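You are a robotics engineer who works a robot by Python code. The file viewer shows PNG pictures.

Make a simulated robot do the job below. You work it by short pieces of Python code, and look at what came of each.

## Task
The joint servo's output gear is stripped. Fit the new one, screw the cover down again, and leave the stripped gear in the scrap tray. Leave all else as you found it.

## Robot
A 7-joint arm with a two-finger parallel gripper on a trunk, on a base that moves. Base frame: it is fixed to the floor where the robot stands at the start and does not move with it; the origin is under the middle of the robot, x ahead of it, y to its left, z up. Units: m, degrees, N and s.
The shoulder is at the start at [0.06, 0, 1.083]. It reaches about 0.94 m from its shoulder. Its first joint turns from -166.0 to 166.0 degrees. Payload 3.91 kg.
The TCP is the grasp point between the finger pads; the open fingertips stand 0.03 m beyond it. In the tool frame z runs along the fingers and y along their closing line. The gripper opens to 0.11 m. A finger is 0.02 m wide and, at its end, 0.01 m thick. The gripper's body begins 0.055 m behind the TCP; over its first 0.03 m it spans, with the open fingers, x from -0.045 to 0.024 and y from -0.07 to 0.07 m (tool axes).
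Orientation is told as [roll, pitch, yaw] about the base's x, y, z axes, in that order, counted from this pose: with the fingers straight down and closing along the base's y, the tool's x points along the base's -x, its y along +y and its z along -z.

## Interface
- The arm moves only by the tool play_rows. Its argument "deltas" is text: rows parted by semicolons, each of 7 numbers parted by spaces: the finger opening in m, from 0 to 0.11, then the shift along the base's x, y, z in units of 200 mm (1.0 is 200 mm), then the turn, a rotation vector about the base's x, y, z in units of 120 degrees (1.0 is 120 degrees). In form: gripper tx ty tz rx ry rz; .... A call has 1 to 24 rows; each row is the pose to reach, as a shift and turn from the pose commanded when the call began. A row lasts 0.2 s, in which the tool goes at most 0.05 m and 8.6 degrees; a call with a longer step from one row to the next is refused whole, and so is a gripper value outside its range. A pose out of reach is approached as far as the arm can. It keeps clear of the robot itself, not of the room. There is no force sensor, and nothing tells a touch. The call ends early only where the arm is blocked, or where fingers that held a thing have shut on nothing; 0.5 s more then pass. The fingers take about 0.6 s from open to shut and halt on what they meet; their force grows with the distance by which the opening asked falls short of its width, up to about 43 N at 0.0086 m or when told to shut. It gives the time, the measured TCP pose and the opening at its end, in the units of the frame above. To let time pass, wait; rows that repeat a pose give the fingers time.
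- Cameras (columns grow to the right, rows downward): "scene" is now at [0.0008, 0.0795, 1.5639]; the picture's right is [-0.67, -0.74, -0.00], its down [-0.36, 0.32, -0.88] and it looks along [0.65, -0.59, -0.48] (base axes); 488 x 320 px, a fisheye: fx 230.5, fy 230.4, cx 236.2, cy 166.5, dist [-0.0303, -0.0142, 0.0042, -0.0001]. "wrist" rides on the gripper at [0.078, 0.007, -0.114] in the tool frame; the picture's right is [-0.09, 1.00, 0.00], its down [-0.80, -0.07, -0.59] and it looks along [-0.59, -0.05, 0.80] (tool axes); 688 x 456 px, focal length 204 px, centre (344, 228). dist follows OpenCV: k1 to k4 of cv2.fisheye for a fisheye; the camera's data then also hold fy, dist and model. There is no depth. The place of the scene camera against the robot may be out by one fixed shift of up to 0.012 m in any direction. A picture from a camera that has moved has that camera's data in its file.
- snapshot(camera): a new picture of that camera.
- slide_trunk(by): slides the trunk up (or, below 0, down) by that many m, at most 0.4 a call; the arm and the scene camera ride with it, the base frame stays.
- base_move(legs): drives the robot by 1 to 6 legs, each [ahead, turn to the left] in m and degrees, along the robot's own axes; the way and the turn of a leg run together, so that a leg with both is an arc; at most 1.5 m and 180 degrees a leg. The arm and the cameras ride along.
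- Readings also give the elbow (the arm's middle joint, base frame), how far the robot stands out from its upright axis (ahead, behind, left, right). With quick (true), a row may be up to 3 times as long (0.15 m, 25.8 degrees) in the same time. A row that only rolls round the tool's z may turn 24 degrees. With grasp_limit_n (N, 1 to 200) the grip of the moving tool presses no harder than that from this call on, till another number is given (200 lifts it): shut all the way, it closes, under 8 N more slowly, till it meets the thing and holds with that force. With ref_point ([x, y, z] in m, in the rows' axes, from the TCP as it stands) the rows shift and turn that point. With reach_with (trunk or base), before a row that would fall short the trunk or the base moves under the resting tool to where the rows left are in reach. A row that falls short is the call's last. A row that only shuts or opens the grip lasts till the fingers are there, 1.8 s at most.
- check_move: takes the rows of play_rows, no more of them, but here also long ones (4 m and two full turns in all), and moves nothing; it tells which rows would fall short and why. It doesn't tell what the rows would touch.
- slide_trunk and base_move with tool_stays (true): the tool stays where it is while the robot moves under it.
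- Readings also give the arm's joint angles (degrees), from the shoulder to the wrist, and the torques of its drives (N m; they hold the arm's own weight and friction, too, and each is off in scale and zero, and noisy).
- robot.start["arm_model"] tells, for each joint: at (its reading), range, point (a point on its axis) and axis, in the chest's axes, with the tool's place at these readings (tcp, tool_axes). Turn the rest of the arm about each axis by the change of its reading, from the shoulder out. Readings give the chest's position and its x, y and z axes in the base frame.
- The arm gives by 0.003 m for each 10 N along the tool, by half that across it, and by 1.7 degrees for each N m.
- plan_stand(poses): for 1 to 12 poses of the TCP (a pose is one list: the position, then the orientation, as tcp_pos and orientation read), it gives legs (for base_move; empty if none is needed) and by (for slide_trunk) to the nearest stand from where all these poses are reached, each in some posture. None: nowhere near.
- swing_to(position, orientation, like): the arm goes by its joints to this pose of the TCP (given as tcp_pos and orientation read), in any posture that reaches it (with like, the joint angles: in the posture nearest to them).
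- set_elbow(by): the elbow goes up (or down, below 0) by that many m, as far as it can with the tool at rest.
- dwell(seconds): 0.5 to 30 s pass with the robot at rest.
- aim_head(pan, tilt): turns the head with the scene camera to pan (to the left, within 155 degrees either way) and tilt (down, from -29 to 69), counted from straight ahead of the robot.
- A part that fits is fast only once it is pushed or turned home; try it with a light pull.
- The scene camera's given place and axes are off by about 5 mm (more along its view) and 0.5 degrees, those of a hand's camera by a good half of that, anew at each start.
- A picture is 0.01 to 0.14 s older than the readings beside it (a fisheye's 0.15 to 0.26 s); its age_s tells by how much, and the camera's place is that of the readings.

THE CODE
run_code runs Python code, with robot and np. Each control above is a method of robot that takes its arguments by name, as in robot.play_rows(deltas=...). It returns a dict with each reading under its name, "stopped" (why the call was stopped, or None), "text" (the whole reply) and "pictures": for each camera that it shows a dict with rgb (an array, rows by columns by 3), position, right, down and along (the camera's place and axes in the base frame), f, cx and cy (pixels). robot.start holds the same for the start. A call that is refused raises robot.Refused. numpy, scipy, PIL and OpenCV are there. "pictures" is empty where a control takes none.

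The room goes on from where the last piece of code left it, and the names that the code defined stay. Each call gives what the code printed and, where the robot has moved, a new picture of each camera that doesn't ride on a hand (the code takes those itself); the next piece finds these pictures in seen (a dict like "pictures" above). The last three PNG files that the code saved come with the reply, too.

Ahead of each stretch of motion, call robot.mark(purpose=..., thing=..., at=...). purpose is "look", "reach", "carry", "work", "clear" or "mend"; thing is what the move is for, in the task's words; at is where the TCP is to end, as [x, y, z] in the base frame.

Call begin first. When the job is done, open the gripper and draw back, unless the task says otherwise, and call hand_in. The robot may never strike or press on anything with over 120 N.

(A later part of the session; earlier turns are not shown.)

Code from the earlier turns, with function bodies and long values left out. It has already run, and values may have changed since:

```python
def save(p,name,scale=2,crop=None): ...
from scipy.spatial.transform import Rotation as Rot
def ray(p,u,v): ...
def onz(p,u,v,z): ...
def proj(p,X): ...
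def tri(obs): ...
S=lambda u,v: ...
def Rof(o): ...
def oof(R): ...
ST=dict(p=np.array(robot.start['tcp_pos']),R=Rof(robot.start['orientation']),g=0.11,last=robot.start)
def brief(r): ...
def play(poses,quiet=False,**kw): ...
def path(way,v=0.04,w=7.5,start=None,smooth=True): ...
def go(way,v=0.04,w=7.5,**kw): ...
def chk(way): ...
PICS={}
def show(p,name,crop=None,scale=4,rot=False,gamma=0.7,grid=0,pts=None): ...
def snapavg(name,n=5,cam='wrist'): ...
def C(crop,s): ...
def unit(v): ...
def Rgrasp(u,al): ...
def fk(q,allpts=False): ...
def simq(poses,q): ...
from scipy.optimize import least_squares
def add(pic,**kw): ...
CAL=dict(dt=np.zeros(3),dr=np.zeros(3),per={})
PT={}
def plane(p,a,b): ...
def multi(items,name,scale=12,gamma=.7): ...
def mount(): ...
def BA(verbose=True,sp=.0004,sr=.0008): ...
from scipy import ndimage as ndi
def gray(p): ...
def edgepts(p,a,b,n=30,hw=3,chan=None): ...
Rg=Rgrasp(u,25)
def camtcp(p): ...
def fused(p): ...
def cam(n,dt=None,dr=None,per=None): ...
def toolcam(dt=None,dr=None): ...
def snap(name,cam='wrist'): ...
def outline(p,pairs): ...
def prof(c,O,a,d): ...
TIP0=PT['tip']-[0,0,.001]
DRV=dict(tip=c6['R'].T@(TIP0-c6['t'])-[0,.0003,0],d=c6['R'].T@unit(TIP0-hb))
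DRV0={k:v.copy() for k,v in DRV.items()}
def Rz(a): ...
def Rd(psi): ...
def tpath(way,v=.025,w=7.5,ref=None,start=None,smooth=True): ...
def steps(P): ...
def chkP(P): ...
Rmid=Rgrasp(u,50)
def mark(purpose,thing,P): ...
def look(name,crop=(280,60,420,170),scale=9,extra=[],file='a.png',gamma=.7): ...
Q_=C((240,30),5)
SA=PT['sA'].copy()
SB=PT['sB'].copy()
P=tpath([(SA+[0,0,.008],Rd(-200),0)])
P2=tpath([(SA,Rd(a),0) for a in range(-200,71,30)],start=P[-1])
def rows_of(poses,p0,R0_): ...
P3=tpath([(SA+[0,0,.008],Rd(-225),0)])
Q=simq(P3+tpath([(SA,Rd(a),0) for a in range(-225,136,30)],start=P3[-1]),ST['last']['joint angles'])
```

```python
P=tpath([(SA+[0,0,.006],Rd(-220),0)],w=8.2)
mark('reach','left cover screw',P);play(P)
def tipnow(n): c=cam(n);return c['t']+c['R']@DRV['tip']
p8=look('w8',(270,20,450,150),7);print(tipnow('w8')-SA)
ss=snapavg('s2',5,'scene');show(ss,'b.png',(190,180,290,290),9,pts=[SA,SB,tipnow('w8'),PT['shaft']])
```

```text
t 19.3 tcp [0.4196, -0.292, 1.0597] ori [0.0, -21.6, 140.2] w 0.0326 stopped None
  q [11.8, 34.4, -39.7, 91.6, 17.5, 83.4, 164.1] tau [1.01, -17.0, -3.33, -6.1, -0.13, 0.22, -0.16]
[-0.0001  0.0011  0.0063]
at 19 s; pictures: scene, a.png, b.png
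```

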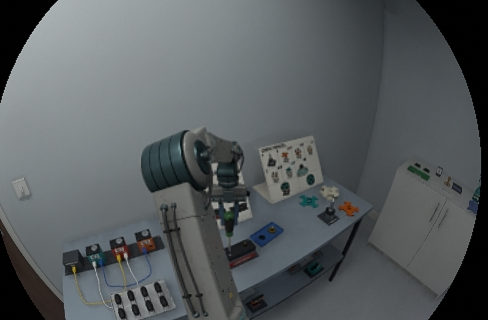

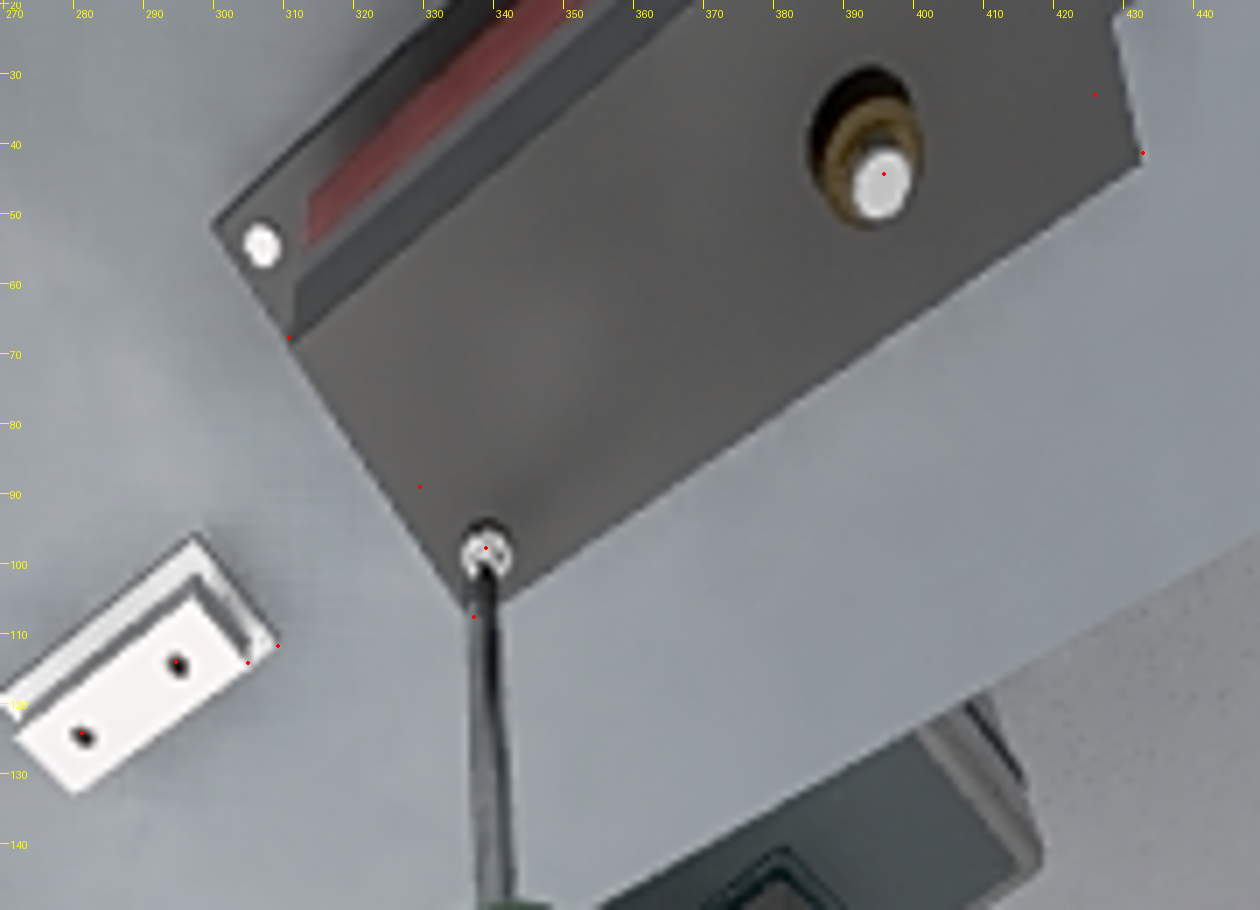

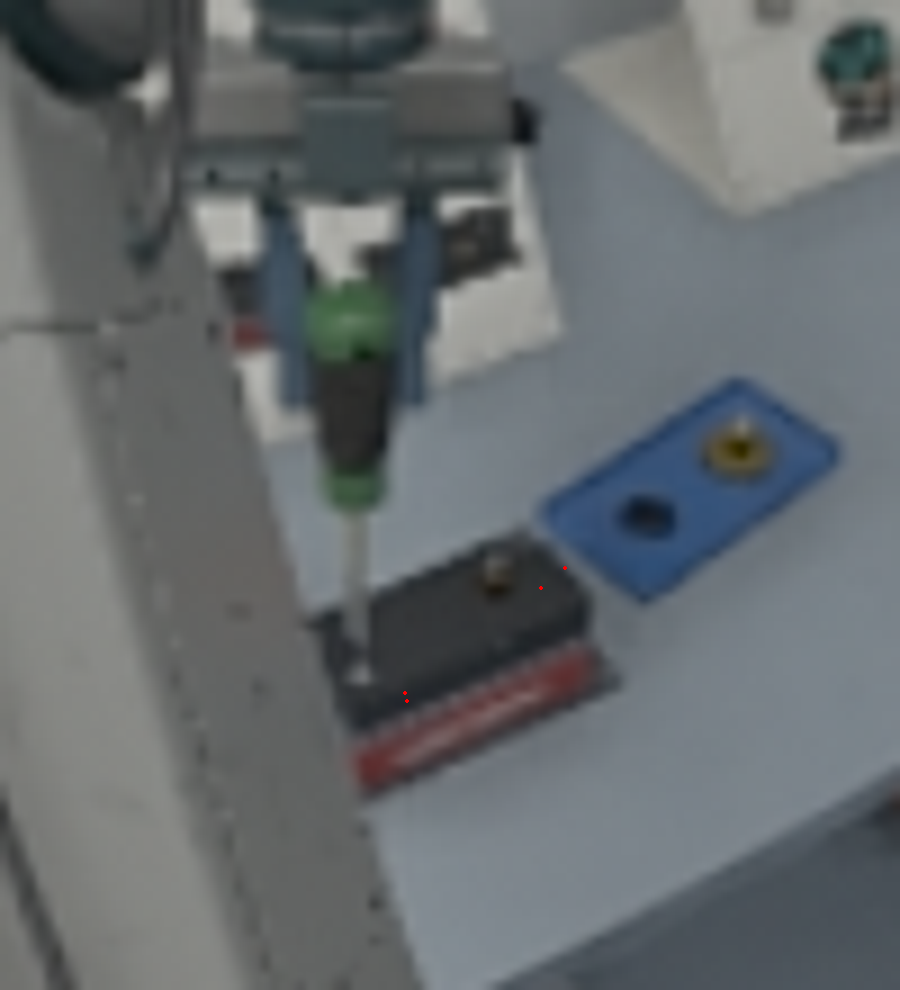

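```python
R_=C((270,20),7)
add('w8',sA=R_(487,554),shaft=R_(881,184),c4=R_(1143,163),c2=R_(291,346),bG=R_(263,245),h1=R_(179,666),h2=R_(83,737),hc1=R_(250,667))
BA(['sA','sB','shaft','ng','bL'],sp=.0005,sr=.001);print(tipnow('w8')-PT['sA'])
def jac(q,ref):
    q=np.array(q,float);p0,Rr=fk(q);J=np.zeros((6,7))
    for i in range(7):
        dq=q.copy();dq[i]+=.01;p1_,R1=fk(dq);J[:,i]=np.r_[p1_+R1@ref-p0-Rr@ref,Rot.from_matrix(R1@Rr.T).as_rotvec()]/np.radians(.01)
    return J
def force(r,r0,ref):
    J=jac(r['joint angles'],ref);dt=np.array(r['joint torques'])-r0['joint torques'];W=1/np.array([.3,.4,.3,.2,.1,.08,.06])
    return np.linalg.lstsq(J[:3].T*W[:,None],-dt*W,rcond=None)[0].round(1)
r0=ST['last']
P=tpath([(SA+[0,0,-.003],Rd(-220),0)],v=.005)
mark('work','left cover screw',P);r=play(P);print(force(r,r0,DRV['tip']))
p9=look('w9',(300,60,380,130),12);print(tipnow('w9')-SA)
```

```text
dt [ 0.0004  0.0009 -0.0019] [0.0002 0.0002 0.0004] dr deg [ 0.2662 -0.1607  0.3217] [0.0601 0.051  0.0738] rms 0.19313989965810852 [(('w6', 'c2'), array([-1. ,  0.2]))]
bL [ 0.4062 -0.2641  0.8075] [0.0004 0.0004 0.0005]
ng [ 0.4295 -0.5549  0.8321] [0.0006 0.0006 0.0008]
sA [ 0.4107 -0.2863  0.8734] [0.0003 0.0003 0.0004]
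sB [ 0.4207 -0.3896  0.8734] [0.0004 0.0003 0.0004]
shaft [ 0.4102 -0.3631  0.8883] [0.0003 0.0003 0.0004]
[0.0005 0.0005 0.006 ]
t 20.4 tcp [0.4182, -0.2931, 1.0542] ori [0.1, -21.7, 140.3] w 0.0326 stopped None
  q [11.9, 35.0, -39.6, 91.9, 17.7, 82.8, 163.8] tau [0.45, -14.45, -2.57, -5.22, 0.15, -0.3, -0.05]
[-0.5 -0.   5.5]
[-0.0009  0.0007  0.0008]
at 20 s; pictures: scene, a.png
```

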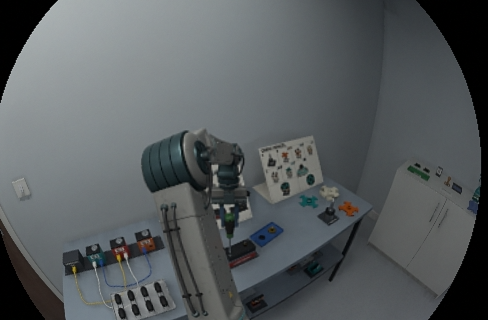

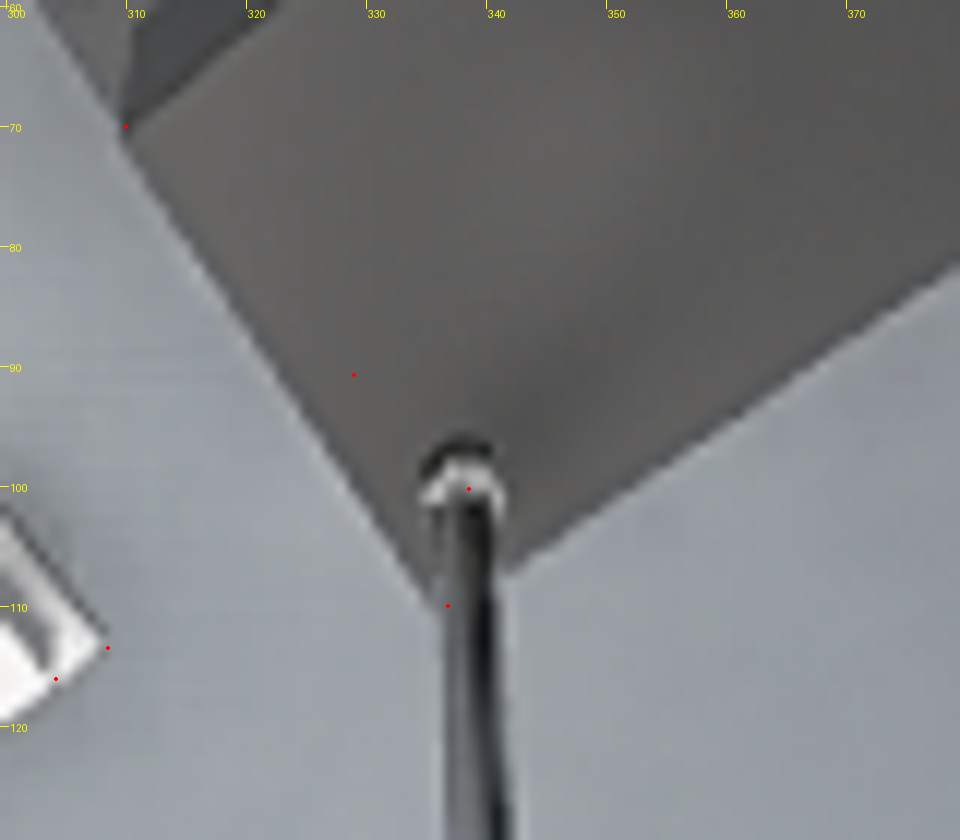

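```python
def turnP(S,a0,a1,z0,z1,w=8.2,start=None):
    n=int(np.ceil(abs(a1-a0)/60));return tpath([(S+[0,0,z0+(z1-z0)*k/n],Rd(a0+(a1-a0)*k/n),0) for k in range(1,n+1)],w=w,start=start)
def psi_of(R): x=R@np.array([0,1.,0]);return np.degrees(np.arctan2(-x[0],x[1]))
def status(name,S,crop=(300,60,380,130),scale=12,file='a.png'):
    p=look(name,crop,scale,file=file);c=cam(name);print(name,'tip-S mm',(1e3*(tipnow(name)-S)).round(1),'rot err',Rot.from_matrix(c['R']@ST['R'].T).as_rotvec(degrees=True).round(2));return p
P=turnP(SA,-220,-130,-.003,-.003)
mark('work','left cover screw',P);r=play(P)
status('w10',SA);multi([(PICS['w9'],(310,80,375,255)),(PICS['w10'],(310,80,375,255))],'b.png',6)
```

```text
t 23.4 tcp [0.4184, -0.2774, 1.0521] ori [0.2, -21.9, -130.0] w 0.0326 stopped None
  q [4.8, 21.9, -28.8, 108.3, -13.7, 56.2, 105.9] tau [0.92, -12.09, -1.11, -4.79, 0.39, 0.05, -0.24]
w10 tip-S mm [ 0.3 -0.3 -1.5] rot err [-0.54  0.03  0.01]
at 23 s; pictures: scene, a.png, b.png
```

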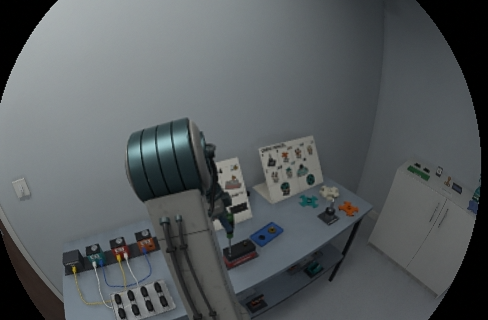

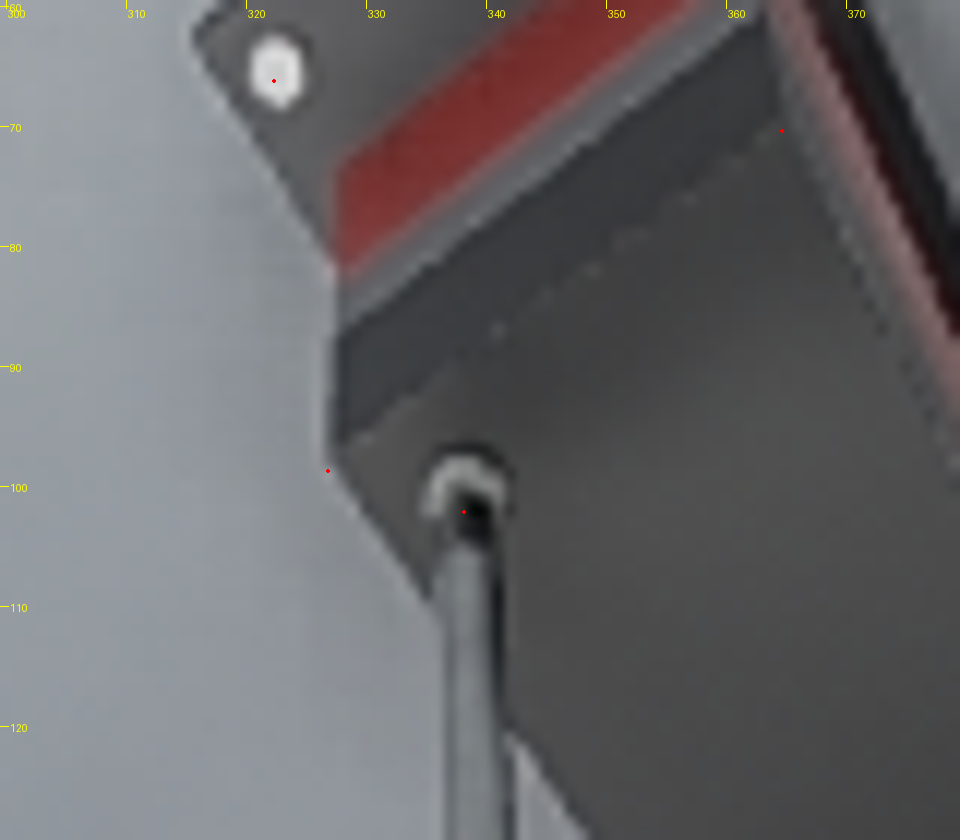

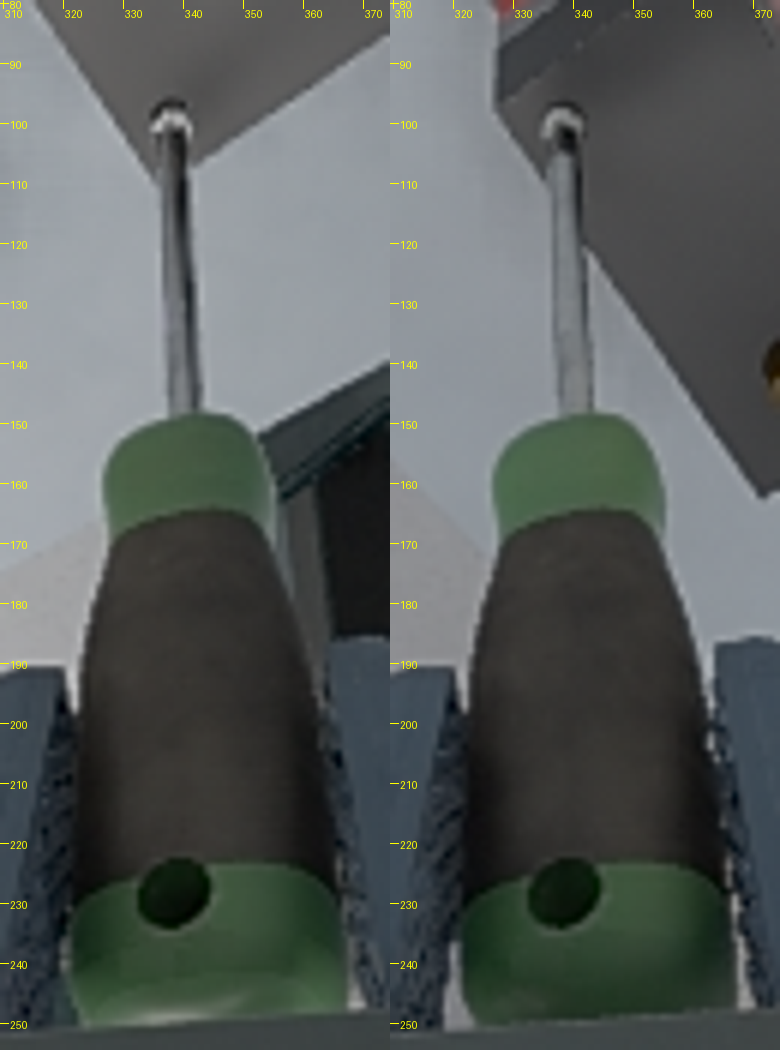

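```python
P=turnP(SA,-130,5,-.003,-.003);mark('work','left cover screw',P);r=play(P)
status('w11',SA)
if np.linalg.norm((tipnow('w11')-SA)[:2])<.0025 and not r['stopped']:
    P=turnP(SA,5,140,-.003,-.0025);mark('work','left cover screw',P);r=play(P)
    status('w12',SA)
    multi([(PICS[k],(315,75,365,125)) for k in('w10','w11','w12')],'a.png',10)
```

```text
t 27.3 tcp [0.4009, -0.2852, 1.0528] ori [-0.4, -21.7, 5.2] w 0.0326 stopped None
  q [49.4, 10.9, 2.0, 121.1, 27.7, 37.6, -73.2] tau [1.19, -9.54, 0.11, -4.33, 0.0, -0.38, -0.19]
w11 tip-S mm [ 1.   1.2 -0.2] rot err [-0.18 -0.22  0.08]
t 31.4 tcp [0.4178, -0.2911, 1.053] ori [-0.3, -21.7, 140.3] w 0.0326 stopped None
  q [55.1, 31.2, 22.0, 91.9, -9.0, 80.9, -171.0] tau [0.85, -14.18, 1.51, -5.45, 0.22, -0.77, -0.19]
w12 tip-S mm [-0.9  2.5  0.1] rot err [0.21 0.11 0.23]
at 31 s; pictures: scene, a.png
```

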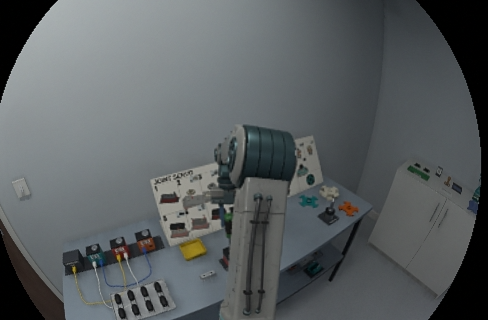

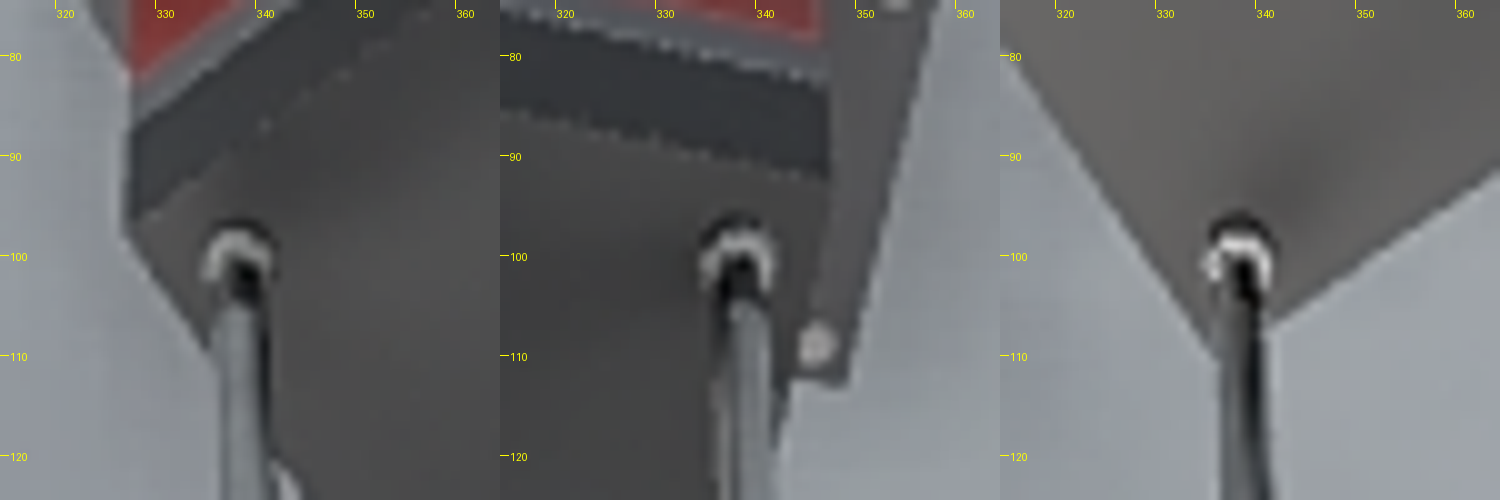

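```python
P=tpath([(SA+[0,0,.009],Rd(140),0)],v=.008);mark('work','left cover screw',P);r=play(P)
status('w13',SA)
multi([(PICS[k],(305,60,360,125)) for k in('w8','w13')],'a.png',14)
```

```text
t 32.2 tcp [0.4177, -0.2919, 1.0621] ori [-0.5, -21.3, 140.3] w 0.0326 stopped None
  q [55.3, 30.2, 22.2, 91.6, -8.5, 81.6, -171.2] tau [0.91, -17.53, 1.55, -6.95, 0.09, 0.4, -0.09]
w13 tip-S mm [0.7 2.1 9.4] rot err [ 0.14 -0.27  0.2 ]
at 32 s; pictures: scene, a.png
```

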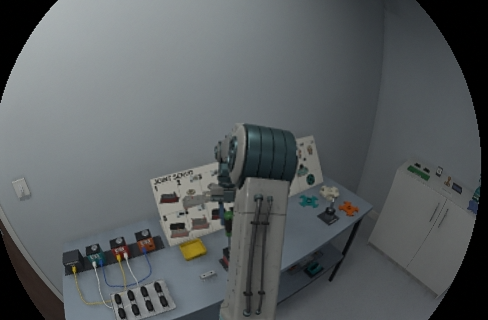

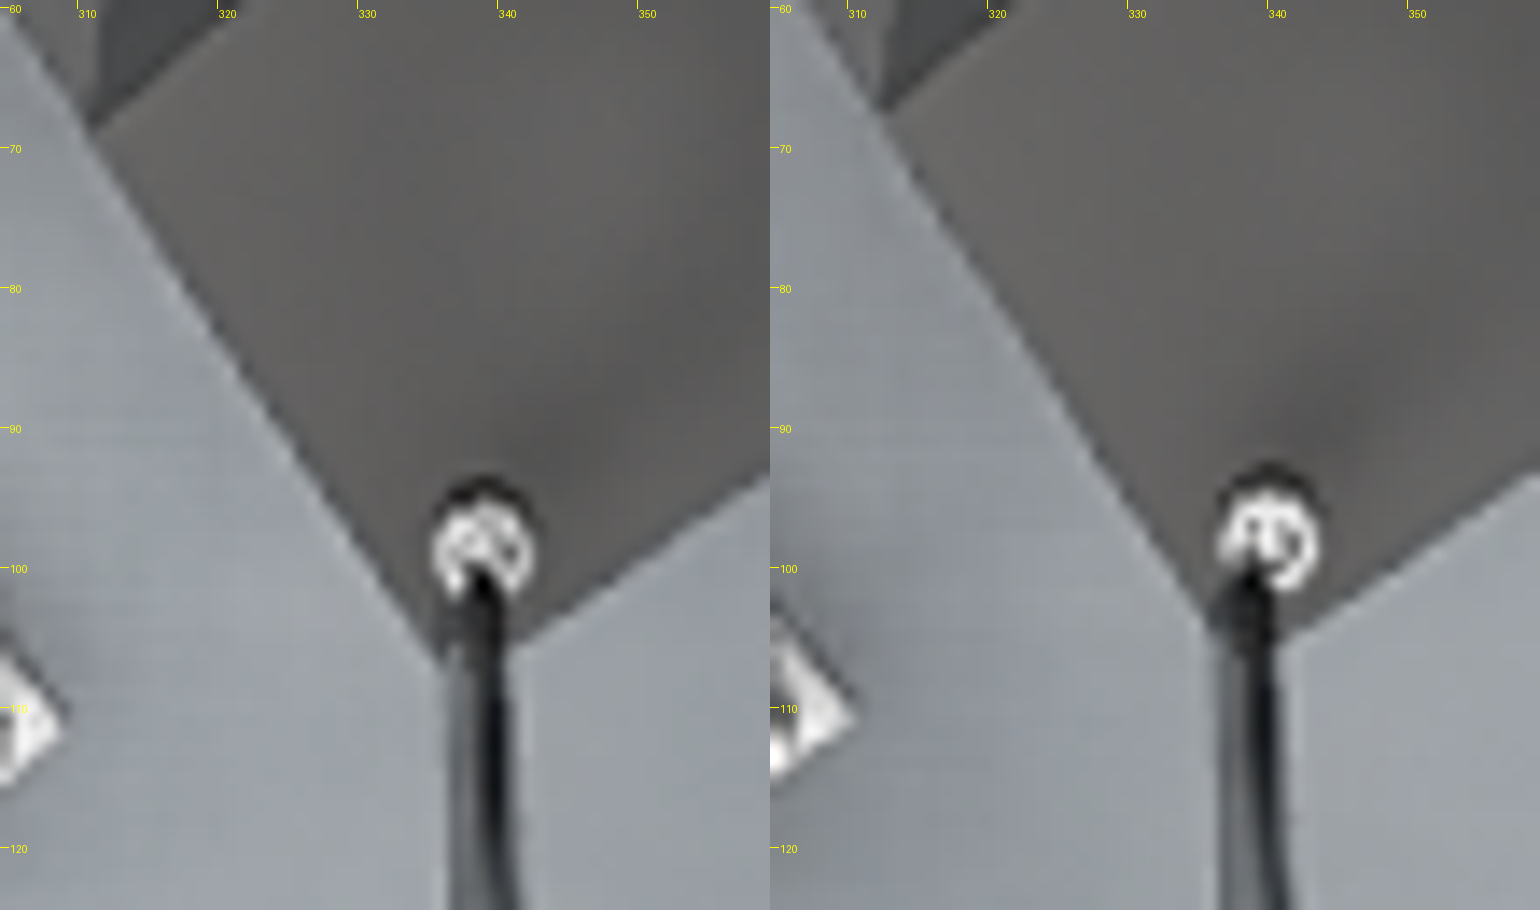

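```python
def backP(S,a0,a1,zm,z1,start=None):
    n=6;return tpath([(S+[0,0,zm if k<n else z1],Rd(a0+(a1-a0)*k/n),0) for k in range(1,n+1)],w=15.8,start=start)
P=backP(SA,140,-220,.012,.007);print(steps(P));mark('work','left cover screw',P);r=play(P,quick=True)
status('w14',SA)
multi([(PICS[k],(305,60,360,125)) for k in('w8','w14')],'a.png',14)
```

```text
(24, np.float64(0.0030068368062372464), 15.756083943168116)
t 37.5 tcp [0.4191, -0.2915, 1.0596] ori [-0.4, -21.3, 140.2] w 0.0326 stopped None
  q [14.3, 33.3, -35.9, 91.7, 15.8, 82.8, 165.6] tau [1.06, -17.18, -3.1, -6.16, -0.05, 0.23, -0.02]
w14 tip-S mm [0.9 1.4 6.5] rot err [ 0.09 -0.24  0.17]
at 37 s; pictures: scene, a.png
```

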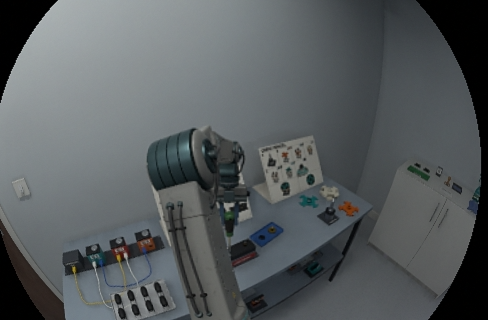

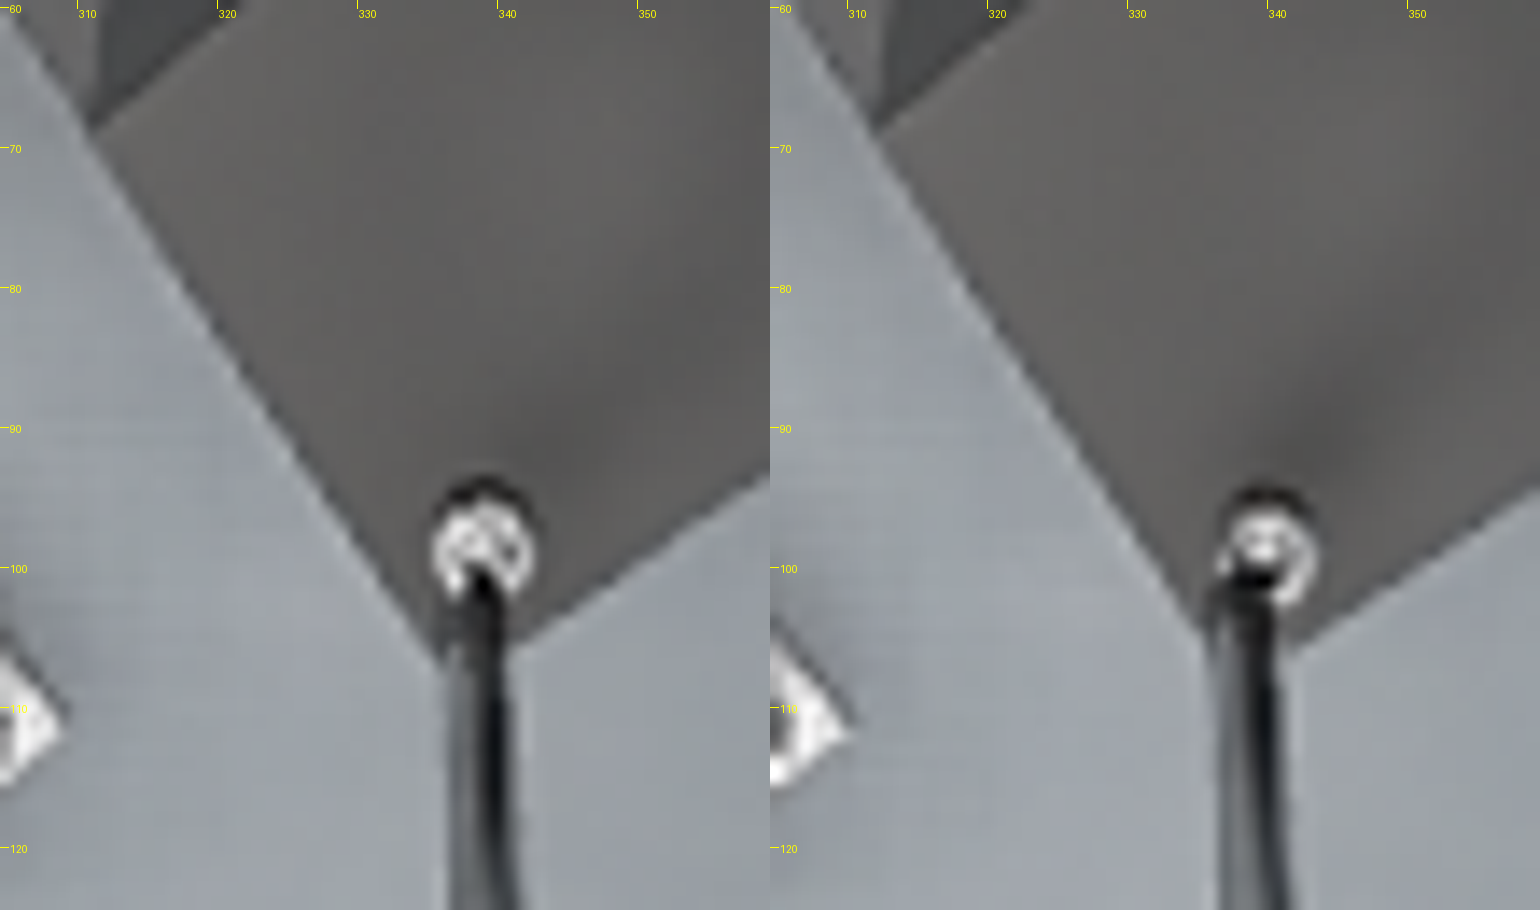

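```python
OFF=np.array([-.0007,-.0012,0])
NP=[15]
def nm(): NP[0]+=1;return 'w%d'%NP[0]
def stroke(S,a0,a1,z0,z1,thing,seat=True):
    S_=S+OFF;am=(a0+a1)/2+(a0-a1)*.03;zm=(z0+z1)/2
    P0=tpath([(S_+[0,0,z0+.004],Rd(a0),0)],smooth=False)+tpath([(S_+[0,0,z0],Rd(a0),0)],smooth=False) if seat else []
    P=P0+turnP(S_,a0,am,z0,zm,w=8.4,start=P0[-1] if seat else None);mark('work',thing,P);r=play(P);n1=nm();status(n1,S)
    if r['stopped'] or np.linalg.norm((tipnow(n1)-S)[:2])>.003: print('CHECK');return [n1]
    P=turnP(S_,am,a1,zm,z1,w=8.4);mark('work',thing,P);r=play(P);n2=nm();status(n2,S);return [n1,n2]
def liftout(S,a,z,thing):
    P=tpath([(S+OFF+[0,0,z],Rd(a),0)],v=.008);mark('work',thing,P);r=play(P);n=nm();status(n,S);return [n]
def view(ns,file='a.png',crop=(315,75,365,125),scale=10): multi([(PICS[k],crop) for k in ns],file,scale)
ns=stroke(SA,-220,140,-.0025,-.0017,'left cover screw')
if len(ns)==2: ns+=liftout(SA,140,.010,'left cover screw')
view(ns)
```

```text
t 42.7 tcp [0.4038, -0.2786, 1.0541] ori [0.2, -22.2, -50.8] w 0.0326 stopped None
  q [27.1, 7.4, -10.2, 125.6, -8.5, 25.8, 20.7] tau [1.34, -7.97, -0.79, -3.43, -0.27, 0.46, -0.22]
w16 tip-S mm [ 1.4 -1.4  1.4] rot err [-0.34 -0.72  0.1 ]
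t 47.7 tcp [0.4178, -0.2921, 1.0552] ori [-0.2, -21.8, 139.9] w 0.0326 stopped None
  q [57.9, 31.7, 26.0, 91.9, -10.6, 81.3, -169.0] tau [0.97, -13.98, 1.34, -5.22, -0.16, -0.46, -0.07]
w17 tip-S mm [-0.9  2.2  2.3] rot err [ 0.15  0.24 -0.06]
t 48.9 tcp [0.4182, -0.2928, 1.0624] ori [0.0, -21.5, 140.1] w 0.0326 stopped None
  q [58.0, 30.9, 26.1, 91.5, -10.4, 82.1, -169.3] tau [0.55, -17.71, 1.93, -6.33, 0.17, 0.28, -0.03]
w18 tip-S mm [-0.2  0.7  9.6] rot err [-0.02  0.03  0.12]
at 49 s; pictures: scene, a.png
```

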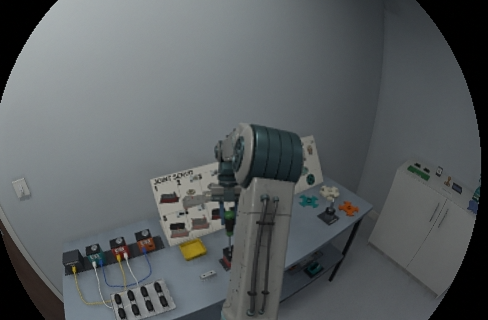

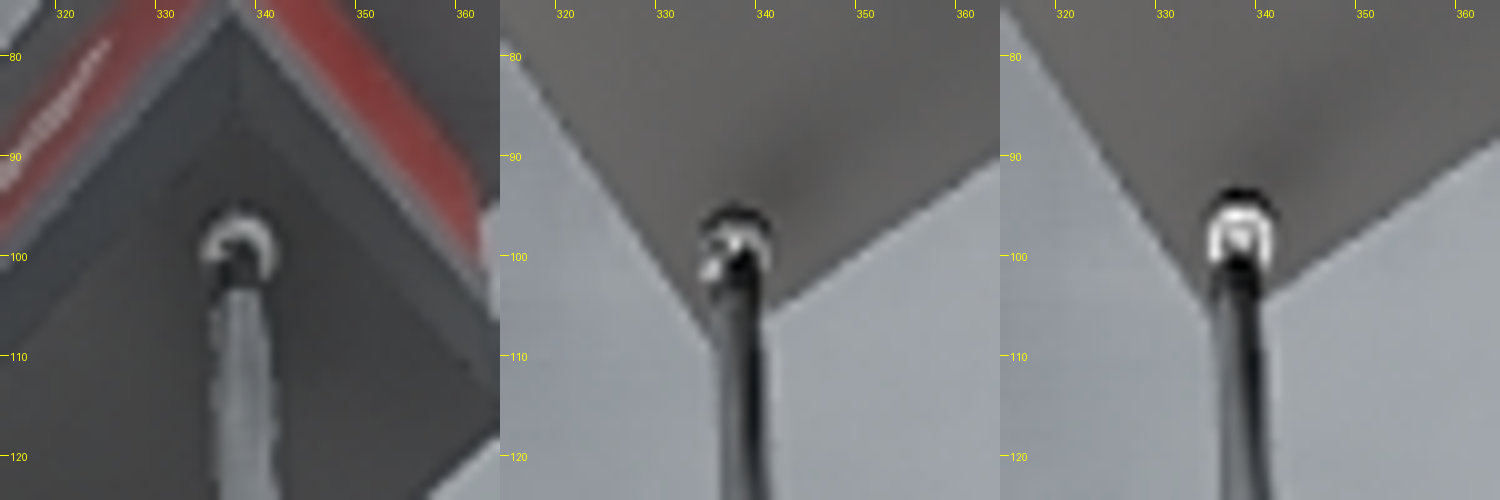

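```python
def refine(n,edges=None,pts=True,verbose=False,it=2):
    """shift the picture's pose so that the cover's/plate's edges fit"""
    edges=edges or [('c1','c2'),('c2','c3'),('c3','c4'),('c4','c1')]
    p=PICS[n];per=np.zeros(6)
    for k in range(it):
        c=cam(n,per=per);E_=[]
        for a,b in edges:
            A_,B_=(PT[a],PT[b]) if isinstance(a,str) else (a,b);pa,pb=proj(c,A_+(B_-A_)*.08),proj(c,B_+(A_-B_)*.08)
            e=edgepts(p,pa,pb,25,2.5 if k==0 else 1.5);e=e[(e[:,1]>2)&(e[:,1]<180)&~((abs(e[:,0]-340)<7)&(e[:,1]>92))&~((abs(e[:,0]-341)<22)&(e[:,1]>145))]
            E_.append((A_,B_,e))
        def f(x):
            c=cam(n,per=x);r=[]
            for A_,B_,e in E_:
                a,b=proj(c,A_),proj(c,B_);t=unit(b-a);r.append((e-a)@[-t[1],t[0]]/.5)
            return np.r_[np.concatenate(r),x[:3]/.0006,x[3:]/.001]
        per=least_squares(f,per,x_scale=1e-3,loss='cauchy').x
    CAL['per'][n]=per;return per
def shift(a,b,box):
    A_=gray(PICS[a]);B_=gray(PICS[b]);
    def ch(n): r=np.asarray(PICS[n]['rgb'],float);return ndi.gaussian_filter((r[...,1]-(r[...,0]+r[...,2])/2)/(r.mean(2)+15),.7)
    A_,B_=ch(a),ch(b);yy,xx=np.mgrid[box[1]:box[3],box[0]:box[2]]
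    f=lambda x:(ndi.map_coordinates(B_,[yy+x[1],xx+x[0]],order=3)*x[2]+x[3]-A_[yy,xx]).ravel()
    return least_squares(f,[.1,.1,1,0],diff_step=1e-2).x[:2].round(2)
for n in('w8','w9','w10','w11','w12','w13','w14','w16','w17','w18'):
    refine(n);c=cam(n);print(n,(1e3*(tipnow(n)-SA)).round(1),'SA px',proj(c,SA).round(2),'neck',shift('w8',n,(322,143,360,172)),'butt',shift('w8',n,(325,218,362,240)))
multi([(PICS[k],(328,88,350,112),[proj(cam(k),SA+[0,0,h]) for h in(0,.004)]) for k in('w8','w13','w14','w18')],'a.png',18)
multi([(PICS[k],(328,88,350,112),[proj(cam(k),SA+[0,0,h]) for h in(0,.004)]) for k in('w9','w12','w16','w17')],'b.png',18)
```

```text
w8 [-0.2  0.3  4.8] SA px [338.65  98.97] neck [0. 0.] butt [ 0. -0.]
w9 [-1.1 -0.  -1.3] SA px [337.96 101.19] neck [ 0.01 -0.01] butt [-0.03 -0.01]
w10 [-1.4 -1.3 -2.5] SA px [338.71 100.73] neck [-0.16 -0.06] butt [0.08 0.08]
w11 [ 0.6  0.2 -1.6] SA px [338.47 101.47] neck [-0.24 -0.46] butt [0.05 0.03]
w12 [-1.4  0.2 -1.3] SA px [337.95 100.94] neck [-0.04 -0.38] butt [-0.08 -0.17]
w13 [0.9 1.4 7.5] SA px [339.87  97.85] neck [-0.07 -0.38] butt [ 0.03 -0.2 ]
w14 [0.8 1.1 4.8] SA px [339.67  99.09] neck [-0.08 -1.06] butt [-0.19 -0.69]
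w16 [ 1.8 -2.9 -2.8] SA px [338.74  99.52] neck [ 0.1  -1.21] butt [-0.2  -0.69]
w17 [-2.1  0.7 -0.5] SA px [337.83  99.8 ] neck [-0.14 -1.23] butt [-0.12 -1.02]
w18 [-0.5 -0.1  7.8] SA px [338.18  97.78] neck [-0.15 -1.23] butt [-0.08 -1.09]
at 49 s; pictures: a.png, b.png
```

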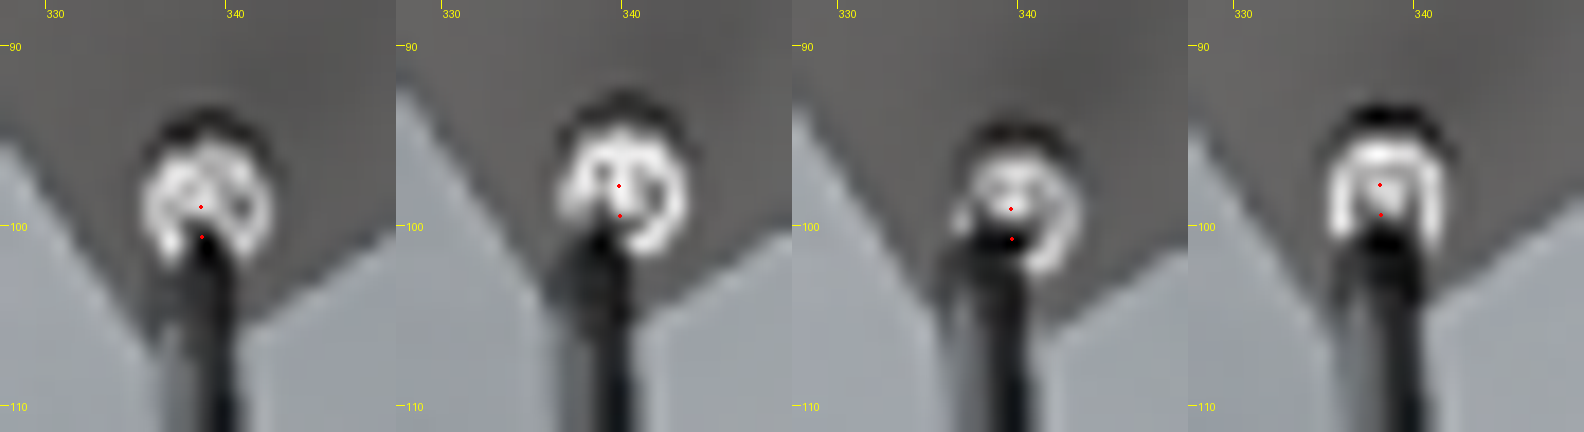

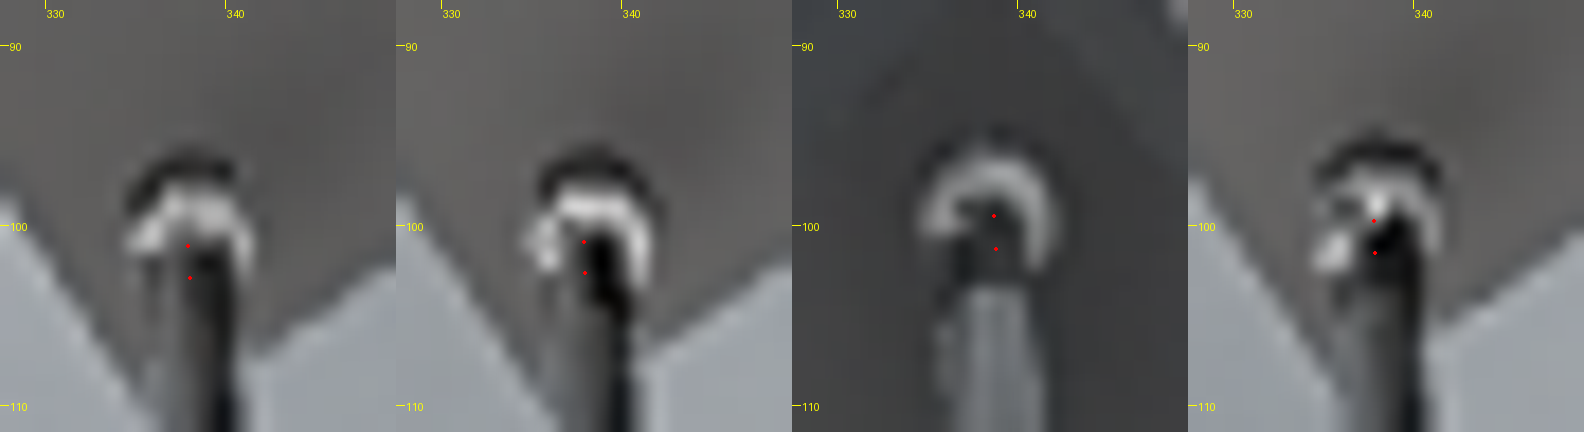

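```python
def creep(n,ref='w8'): print(n,'neck',shift(ref,n,(322,143,360,172)),'butt',shift(ref,n,(325,218,362,240)))
creep('w6');creep('w7')
perp=unit(np.cross([0,1,0],DRV['d']));DRV['tip']=DRV['tip']+.002*perp
P=backP(SA+OFF,140,-220,.013,.008);mark('work','left cover screw',P);r=play(P,quick=True)
n=nm();status(n,SA);creep(n)
def zoom(ns,S,file='a.png'):
    for k in ns: refine(k)
    multi([(PICS[k],(328,86,350,112),[proj(cam(k),S+[0,0,h]) for h in(0,.004)]) for k in ns],file,18)
zoom(['w14','w18',n],SA);print(proj(toolcam(),DRV['tip']))
```

```text
w6 neck [-0.32 -0.25] butt [0.82 0.2 ]
w7 neck [-0.23  0.02] butt [0.06 0.05]
t 54.1 tcp [0.4164, -0.2918, 1.0621] ori [-0.2, -21.6, 139.9] w 0.0326 stopped None
  q [19.4, 31.3, -28.4, 92.0, 12.1, 82.0, 169.2] tau [0.96, -17.62, -1.93, -6.4, -0.14, 0.3, -0.13]
w19 tip-S mm [-1.   0.2  8.3] rot err [ 0.02  0.06 -0.15]
w19 neck [-0.17 -1.87] butt [-0.04 -1.52]
[338.4622  99.5429]
at 54 s; pictures: scene, a.png
```

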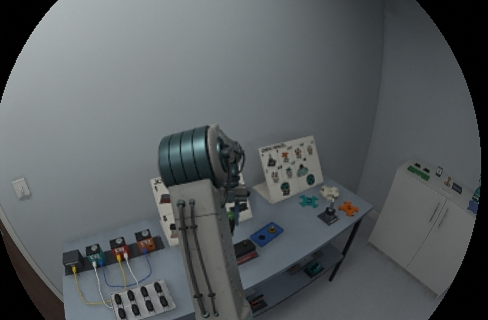

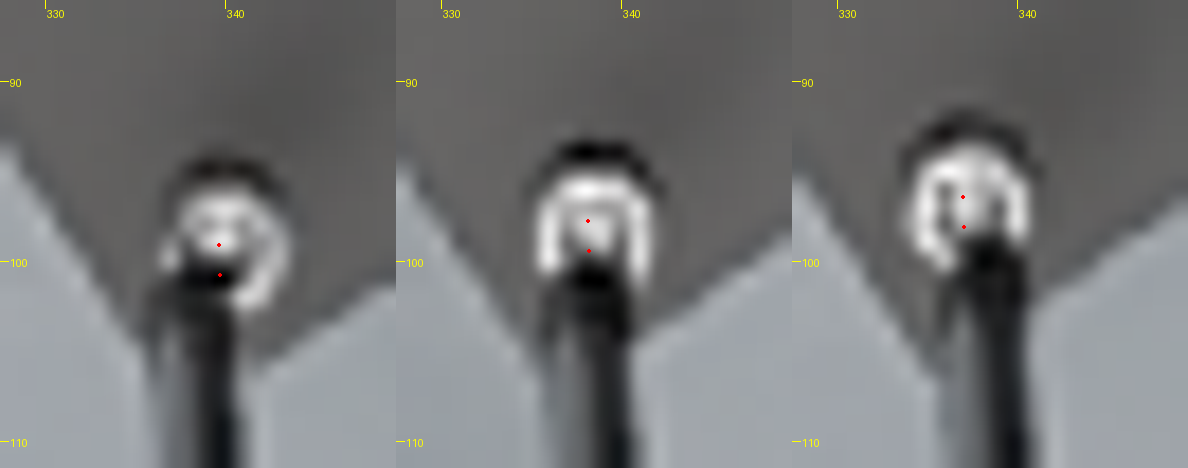

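```python
DREF=dict(pic='w8',tip=DRV0['tip']+.0011*perp)
def align(n,S):
    s=shift(DREF['pic'],n,(322,143,360,172));old=DRV['tip'].copy();DRV['tip']=DREF['tip']-.00105*s[1]*perp
    refine(n);act=tipnow(n);cmd=ST['p']+ST['R']@DRV['tip'];o=cmd-act;o[2]=0
    print('neck',s,'tip-S',(1e3*(act-S)).round(1),'OFF',(1e3*o).round(1));return o
def stroke(S,a0,a1,z0,z1,thing,o):
    S_=S+OFF;am=(a0+a1)/2+(a0-a1)*.03;zm=(z0+z1)/2
    P0=[(S+o+[0,0,z]-Rd(a0)@DRV['tip'],Rd(a0),0) for z in(z0+.005,z0)]
    P=P0+turnP(S_,a0,am,z0,zm,w=8.4,start=P0[-1]);mark('work',thing,P);r=play(P);n1=nm();status(n1,S)
    if r['stopped'] or np.linalg.norm((tipnow(n1)-S)[:2])>.003: print('CHECK');return [n1]
    P=turnP(S_,am,a1,zm,z1,w=8.4);mark('work',thing,P);r=play(P);n2=nm();status(n2,S);return [n1,n2]
OFF=np.array([-.0003,-.0006,0])
o=align('w19',SA)
ns=stroke(SA,-220,140,-.0008,.0004,'left cover screw',o)
if len(ns)==2: ns+=liftout(SA,140,.012,'left cover screw')
zoom(ns,SA);creep(ns[-1]);print([(1e3*(tipnow(k)-SA)).round(1) for k in ns])
```

```text
neck [-0.17 -1.87] tip-S [-0.7 -1.5  6.4] OFF [ 0.8 -0.4  0. ]
t 59.3 tcp [0.4072, -0.281, 1.0556] ori [-0.3, -21.6, -50.7] w 0.0326 stopped None
  q [33.1, 7.8, -3.6, 124.6, -10.8, 27.1, 22.9] tau [1.29, -9.46, -0.41, -5.01, -0.12, -0.33, -0.06]
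w20 tip-S mm [-0.3 -0.3  1.6] rot err [-0.14  0.03  0.04]
t 64.5 tcp [0.4156, -0.2897, 1.0559] ori [-0.1, -21.3, 140.2] w 0.0326 stopped None
  q [63.1, 32.4, 33.5, 92.9, -14.0, 81.3, -166.1] tau [0.76, -14.51, 2.4, -4.69, 0.43, -0.38, -0.25]
w21 tip-S mm [-0.2  0.2  1.9] rot err [-0.2  -0.08  0.24]
t 65.5 tcp [0.4154, -0.2913, 1.0659] ori [-0.5, -21.3, 140.4] w 0.0326 stopped None
  q [63.4, 31.8, 33.8, 92.1, -13.4, 82.5, -166.5] tau [0.55, -17.4, 2.45, -6.63, 0.2, 0.4, -0.01]
w22 tip-S mm [ 1.   0.7 12.5] rot err [ 0.09 -0.37  0.22]
w22 neck [-0.19 -2.33] butt [-0.21 -1.66]
[array([ 0.3, -1.1, -1.2]), array([-0.7,  0. ,  1. ]), array([ 0.8,  0.6, 10.7])]
at 65 s; pictures: scene, a.png
```

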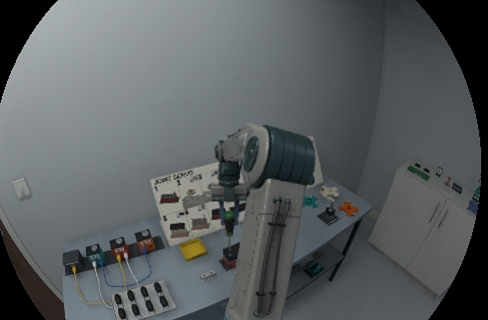

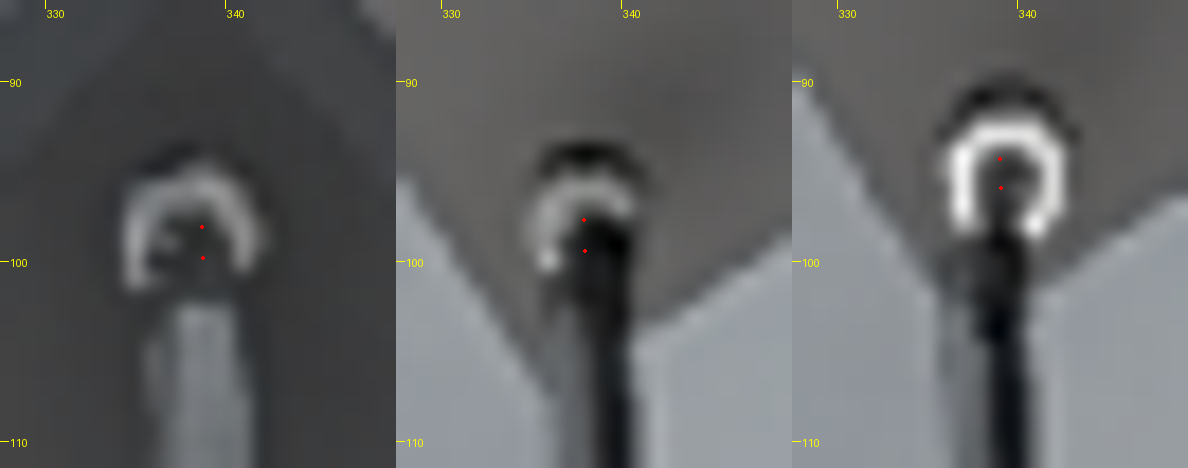

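```python
P=backP(SA+OFF,140,-215,.015,.010);mark('work','left cover screw',P);r=play(P,quick=True)
n=nm();status(n,SA);o=align(n,SA)
ns=stroke(SA,-215,145,.0004,.0012,'left cover screw',o)
if len(ns)==2: ns+=liftout(SA,145,.013,'left cover screw')
ns=[n]+ns
zoom(ns,SA);creep(ns[-1]);print([(1e3*(tipnow(k)-SA)).round(1) for k in ns])
```

```text
t 70.6 tcp [0.4175, -0.29, 1.0624] ori [-0.5, -21.4, 144.9] w 0.0326 stopped None
  q [25.2, 29.5, -18.8, 92.2, 6.6, 81.1, 169.4] tau [0.81, -17.21, -1.54, -6.8, -0.16, 0.32, -0.14]
w23 tip-S mm [0.9 0.8 9.8] rot err [ 0.14 -0.25 -0.16]
neck [-0.24 -3.01] tip-S [ 1.  -0.6  5.8] OFF [-0.3 -0.7  0. ]
t 76.1 tcp [0.4075, -0.281, 1.0563] ori [-0.2, -21.5, -45.7] w 0.0326 stopped None
  q [42.6, 7.7, 5.4, 124.4, -8.7, 26.9, 15.4] tau [1.15, -8.93, -0.08, -5.65, -0.05, -0.24, -0.13]
w24 tip-S mm [-0.4  0.5  2.3] rot err [0.04 0.04 0.08]
t 81.2 tcp [0.4144, -0.2898, 1.0565] ori [-0.1, -21.7, 145.1] w 0.0326 stopped None
  q [69.1, 35.4, 44.1, 92.8, -20.6, 83.7, -164.7] tau [0.92, -14.68, 2.25, -5.14, 0.05, -0.13, -0.1]
w25 tip-S mm [-1.3  0.8  2.7] rot err [0.03 0.19 0.06]
t 82.0 tcp [0.4152, -0.2896, 1.0666] ori [-0.2, -21.7, 145.1] w 0.0326 stopped None
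  q [69.4, 34.7, 44.5, 92.2, -20.1, 84.8, -165.1] tau [0.51, -16.85, 3.24, -6.45, 0.2, 0.4, -0.11]
w26 tip-S mm [-0.6  1.2 13.7] rot err [0.12 0.12 0.06]
w26 neck [-0.42 -3.37] butt [-0.14 -2.37]
[array([ 1. , -0.6,  5.8]), array([ 0.5, -1.4, -0.1]), array([-1.6, -0.2, -0.2]), array([-1.5, -0.1,  8.7])]
at 82 s; pictures: scene, a.png
```

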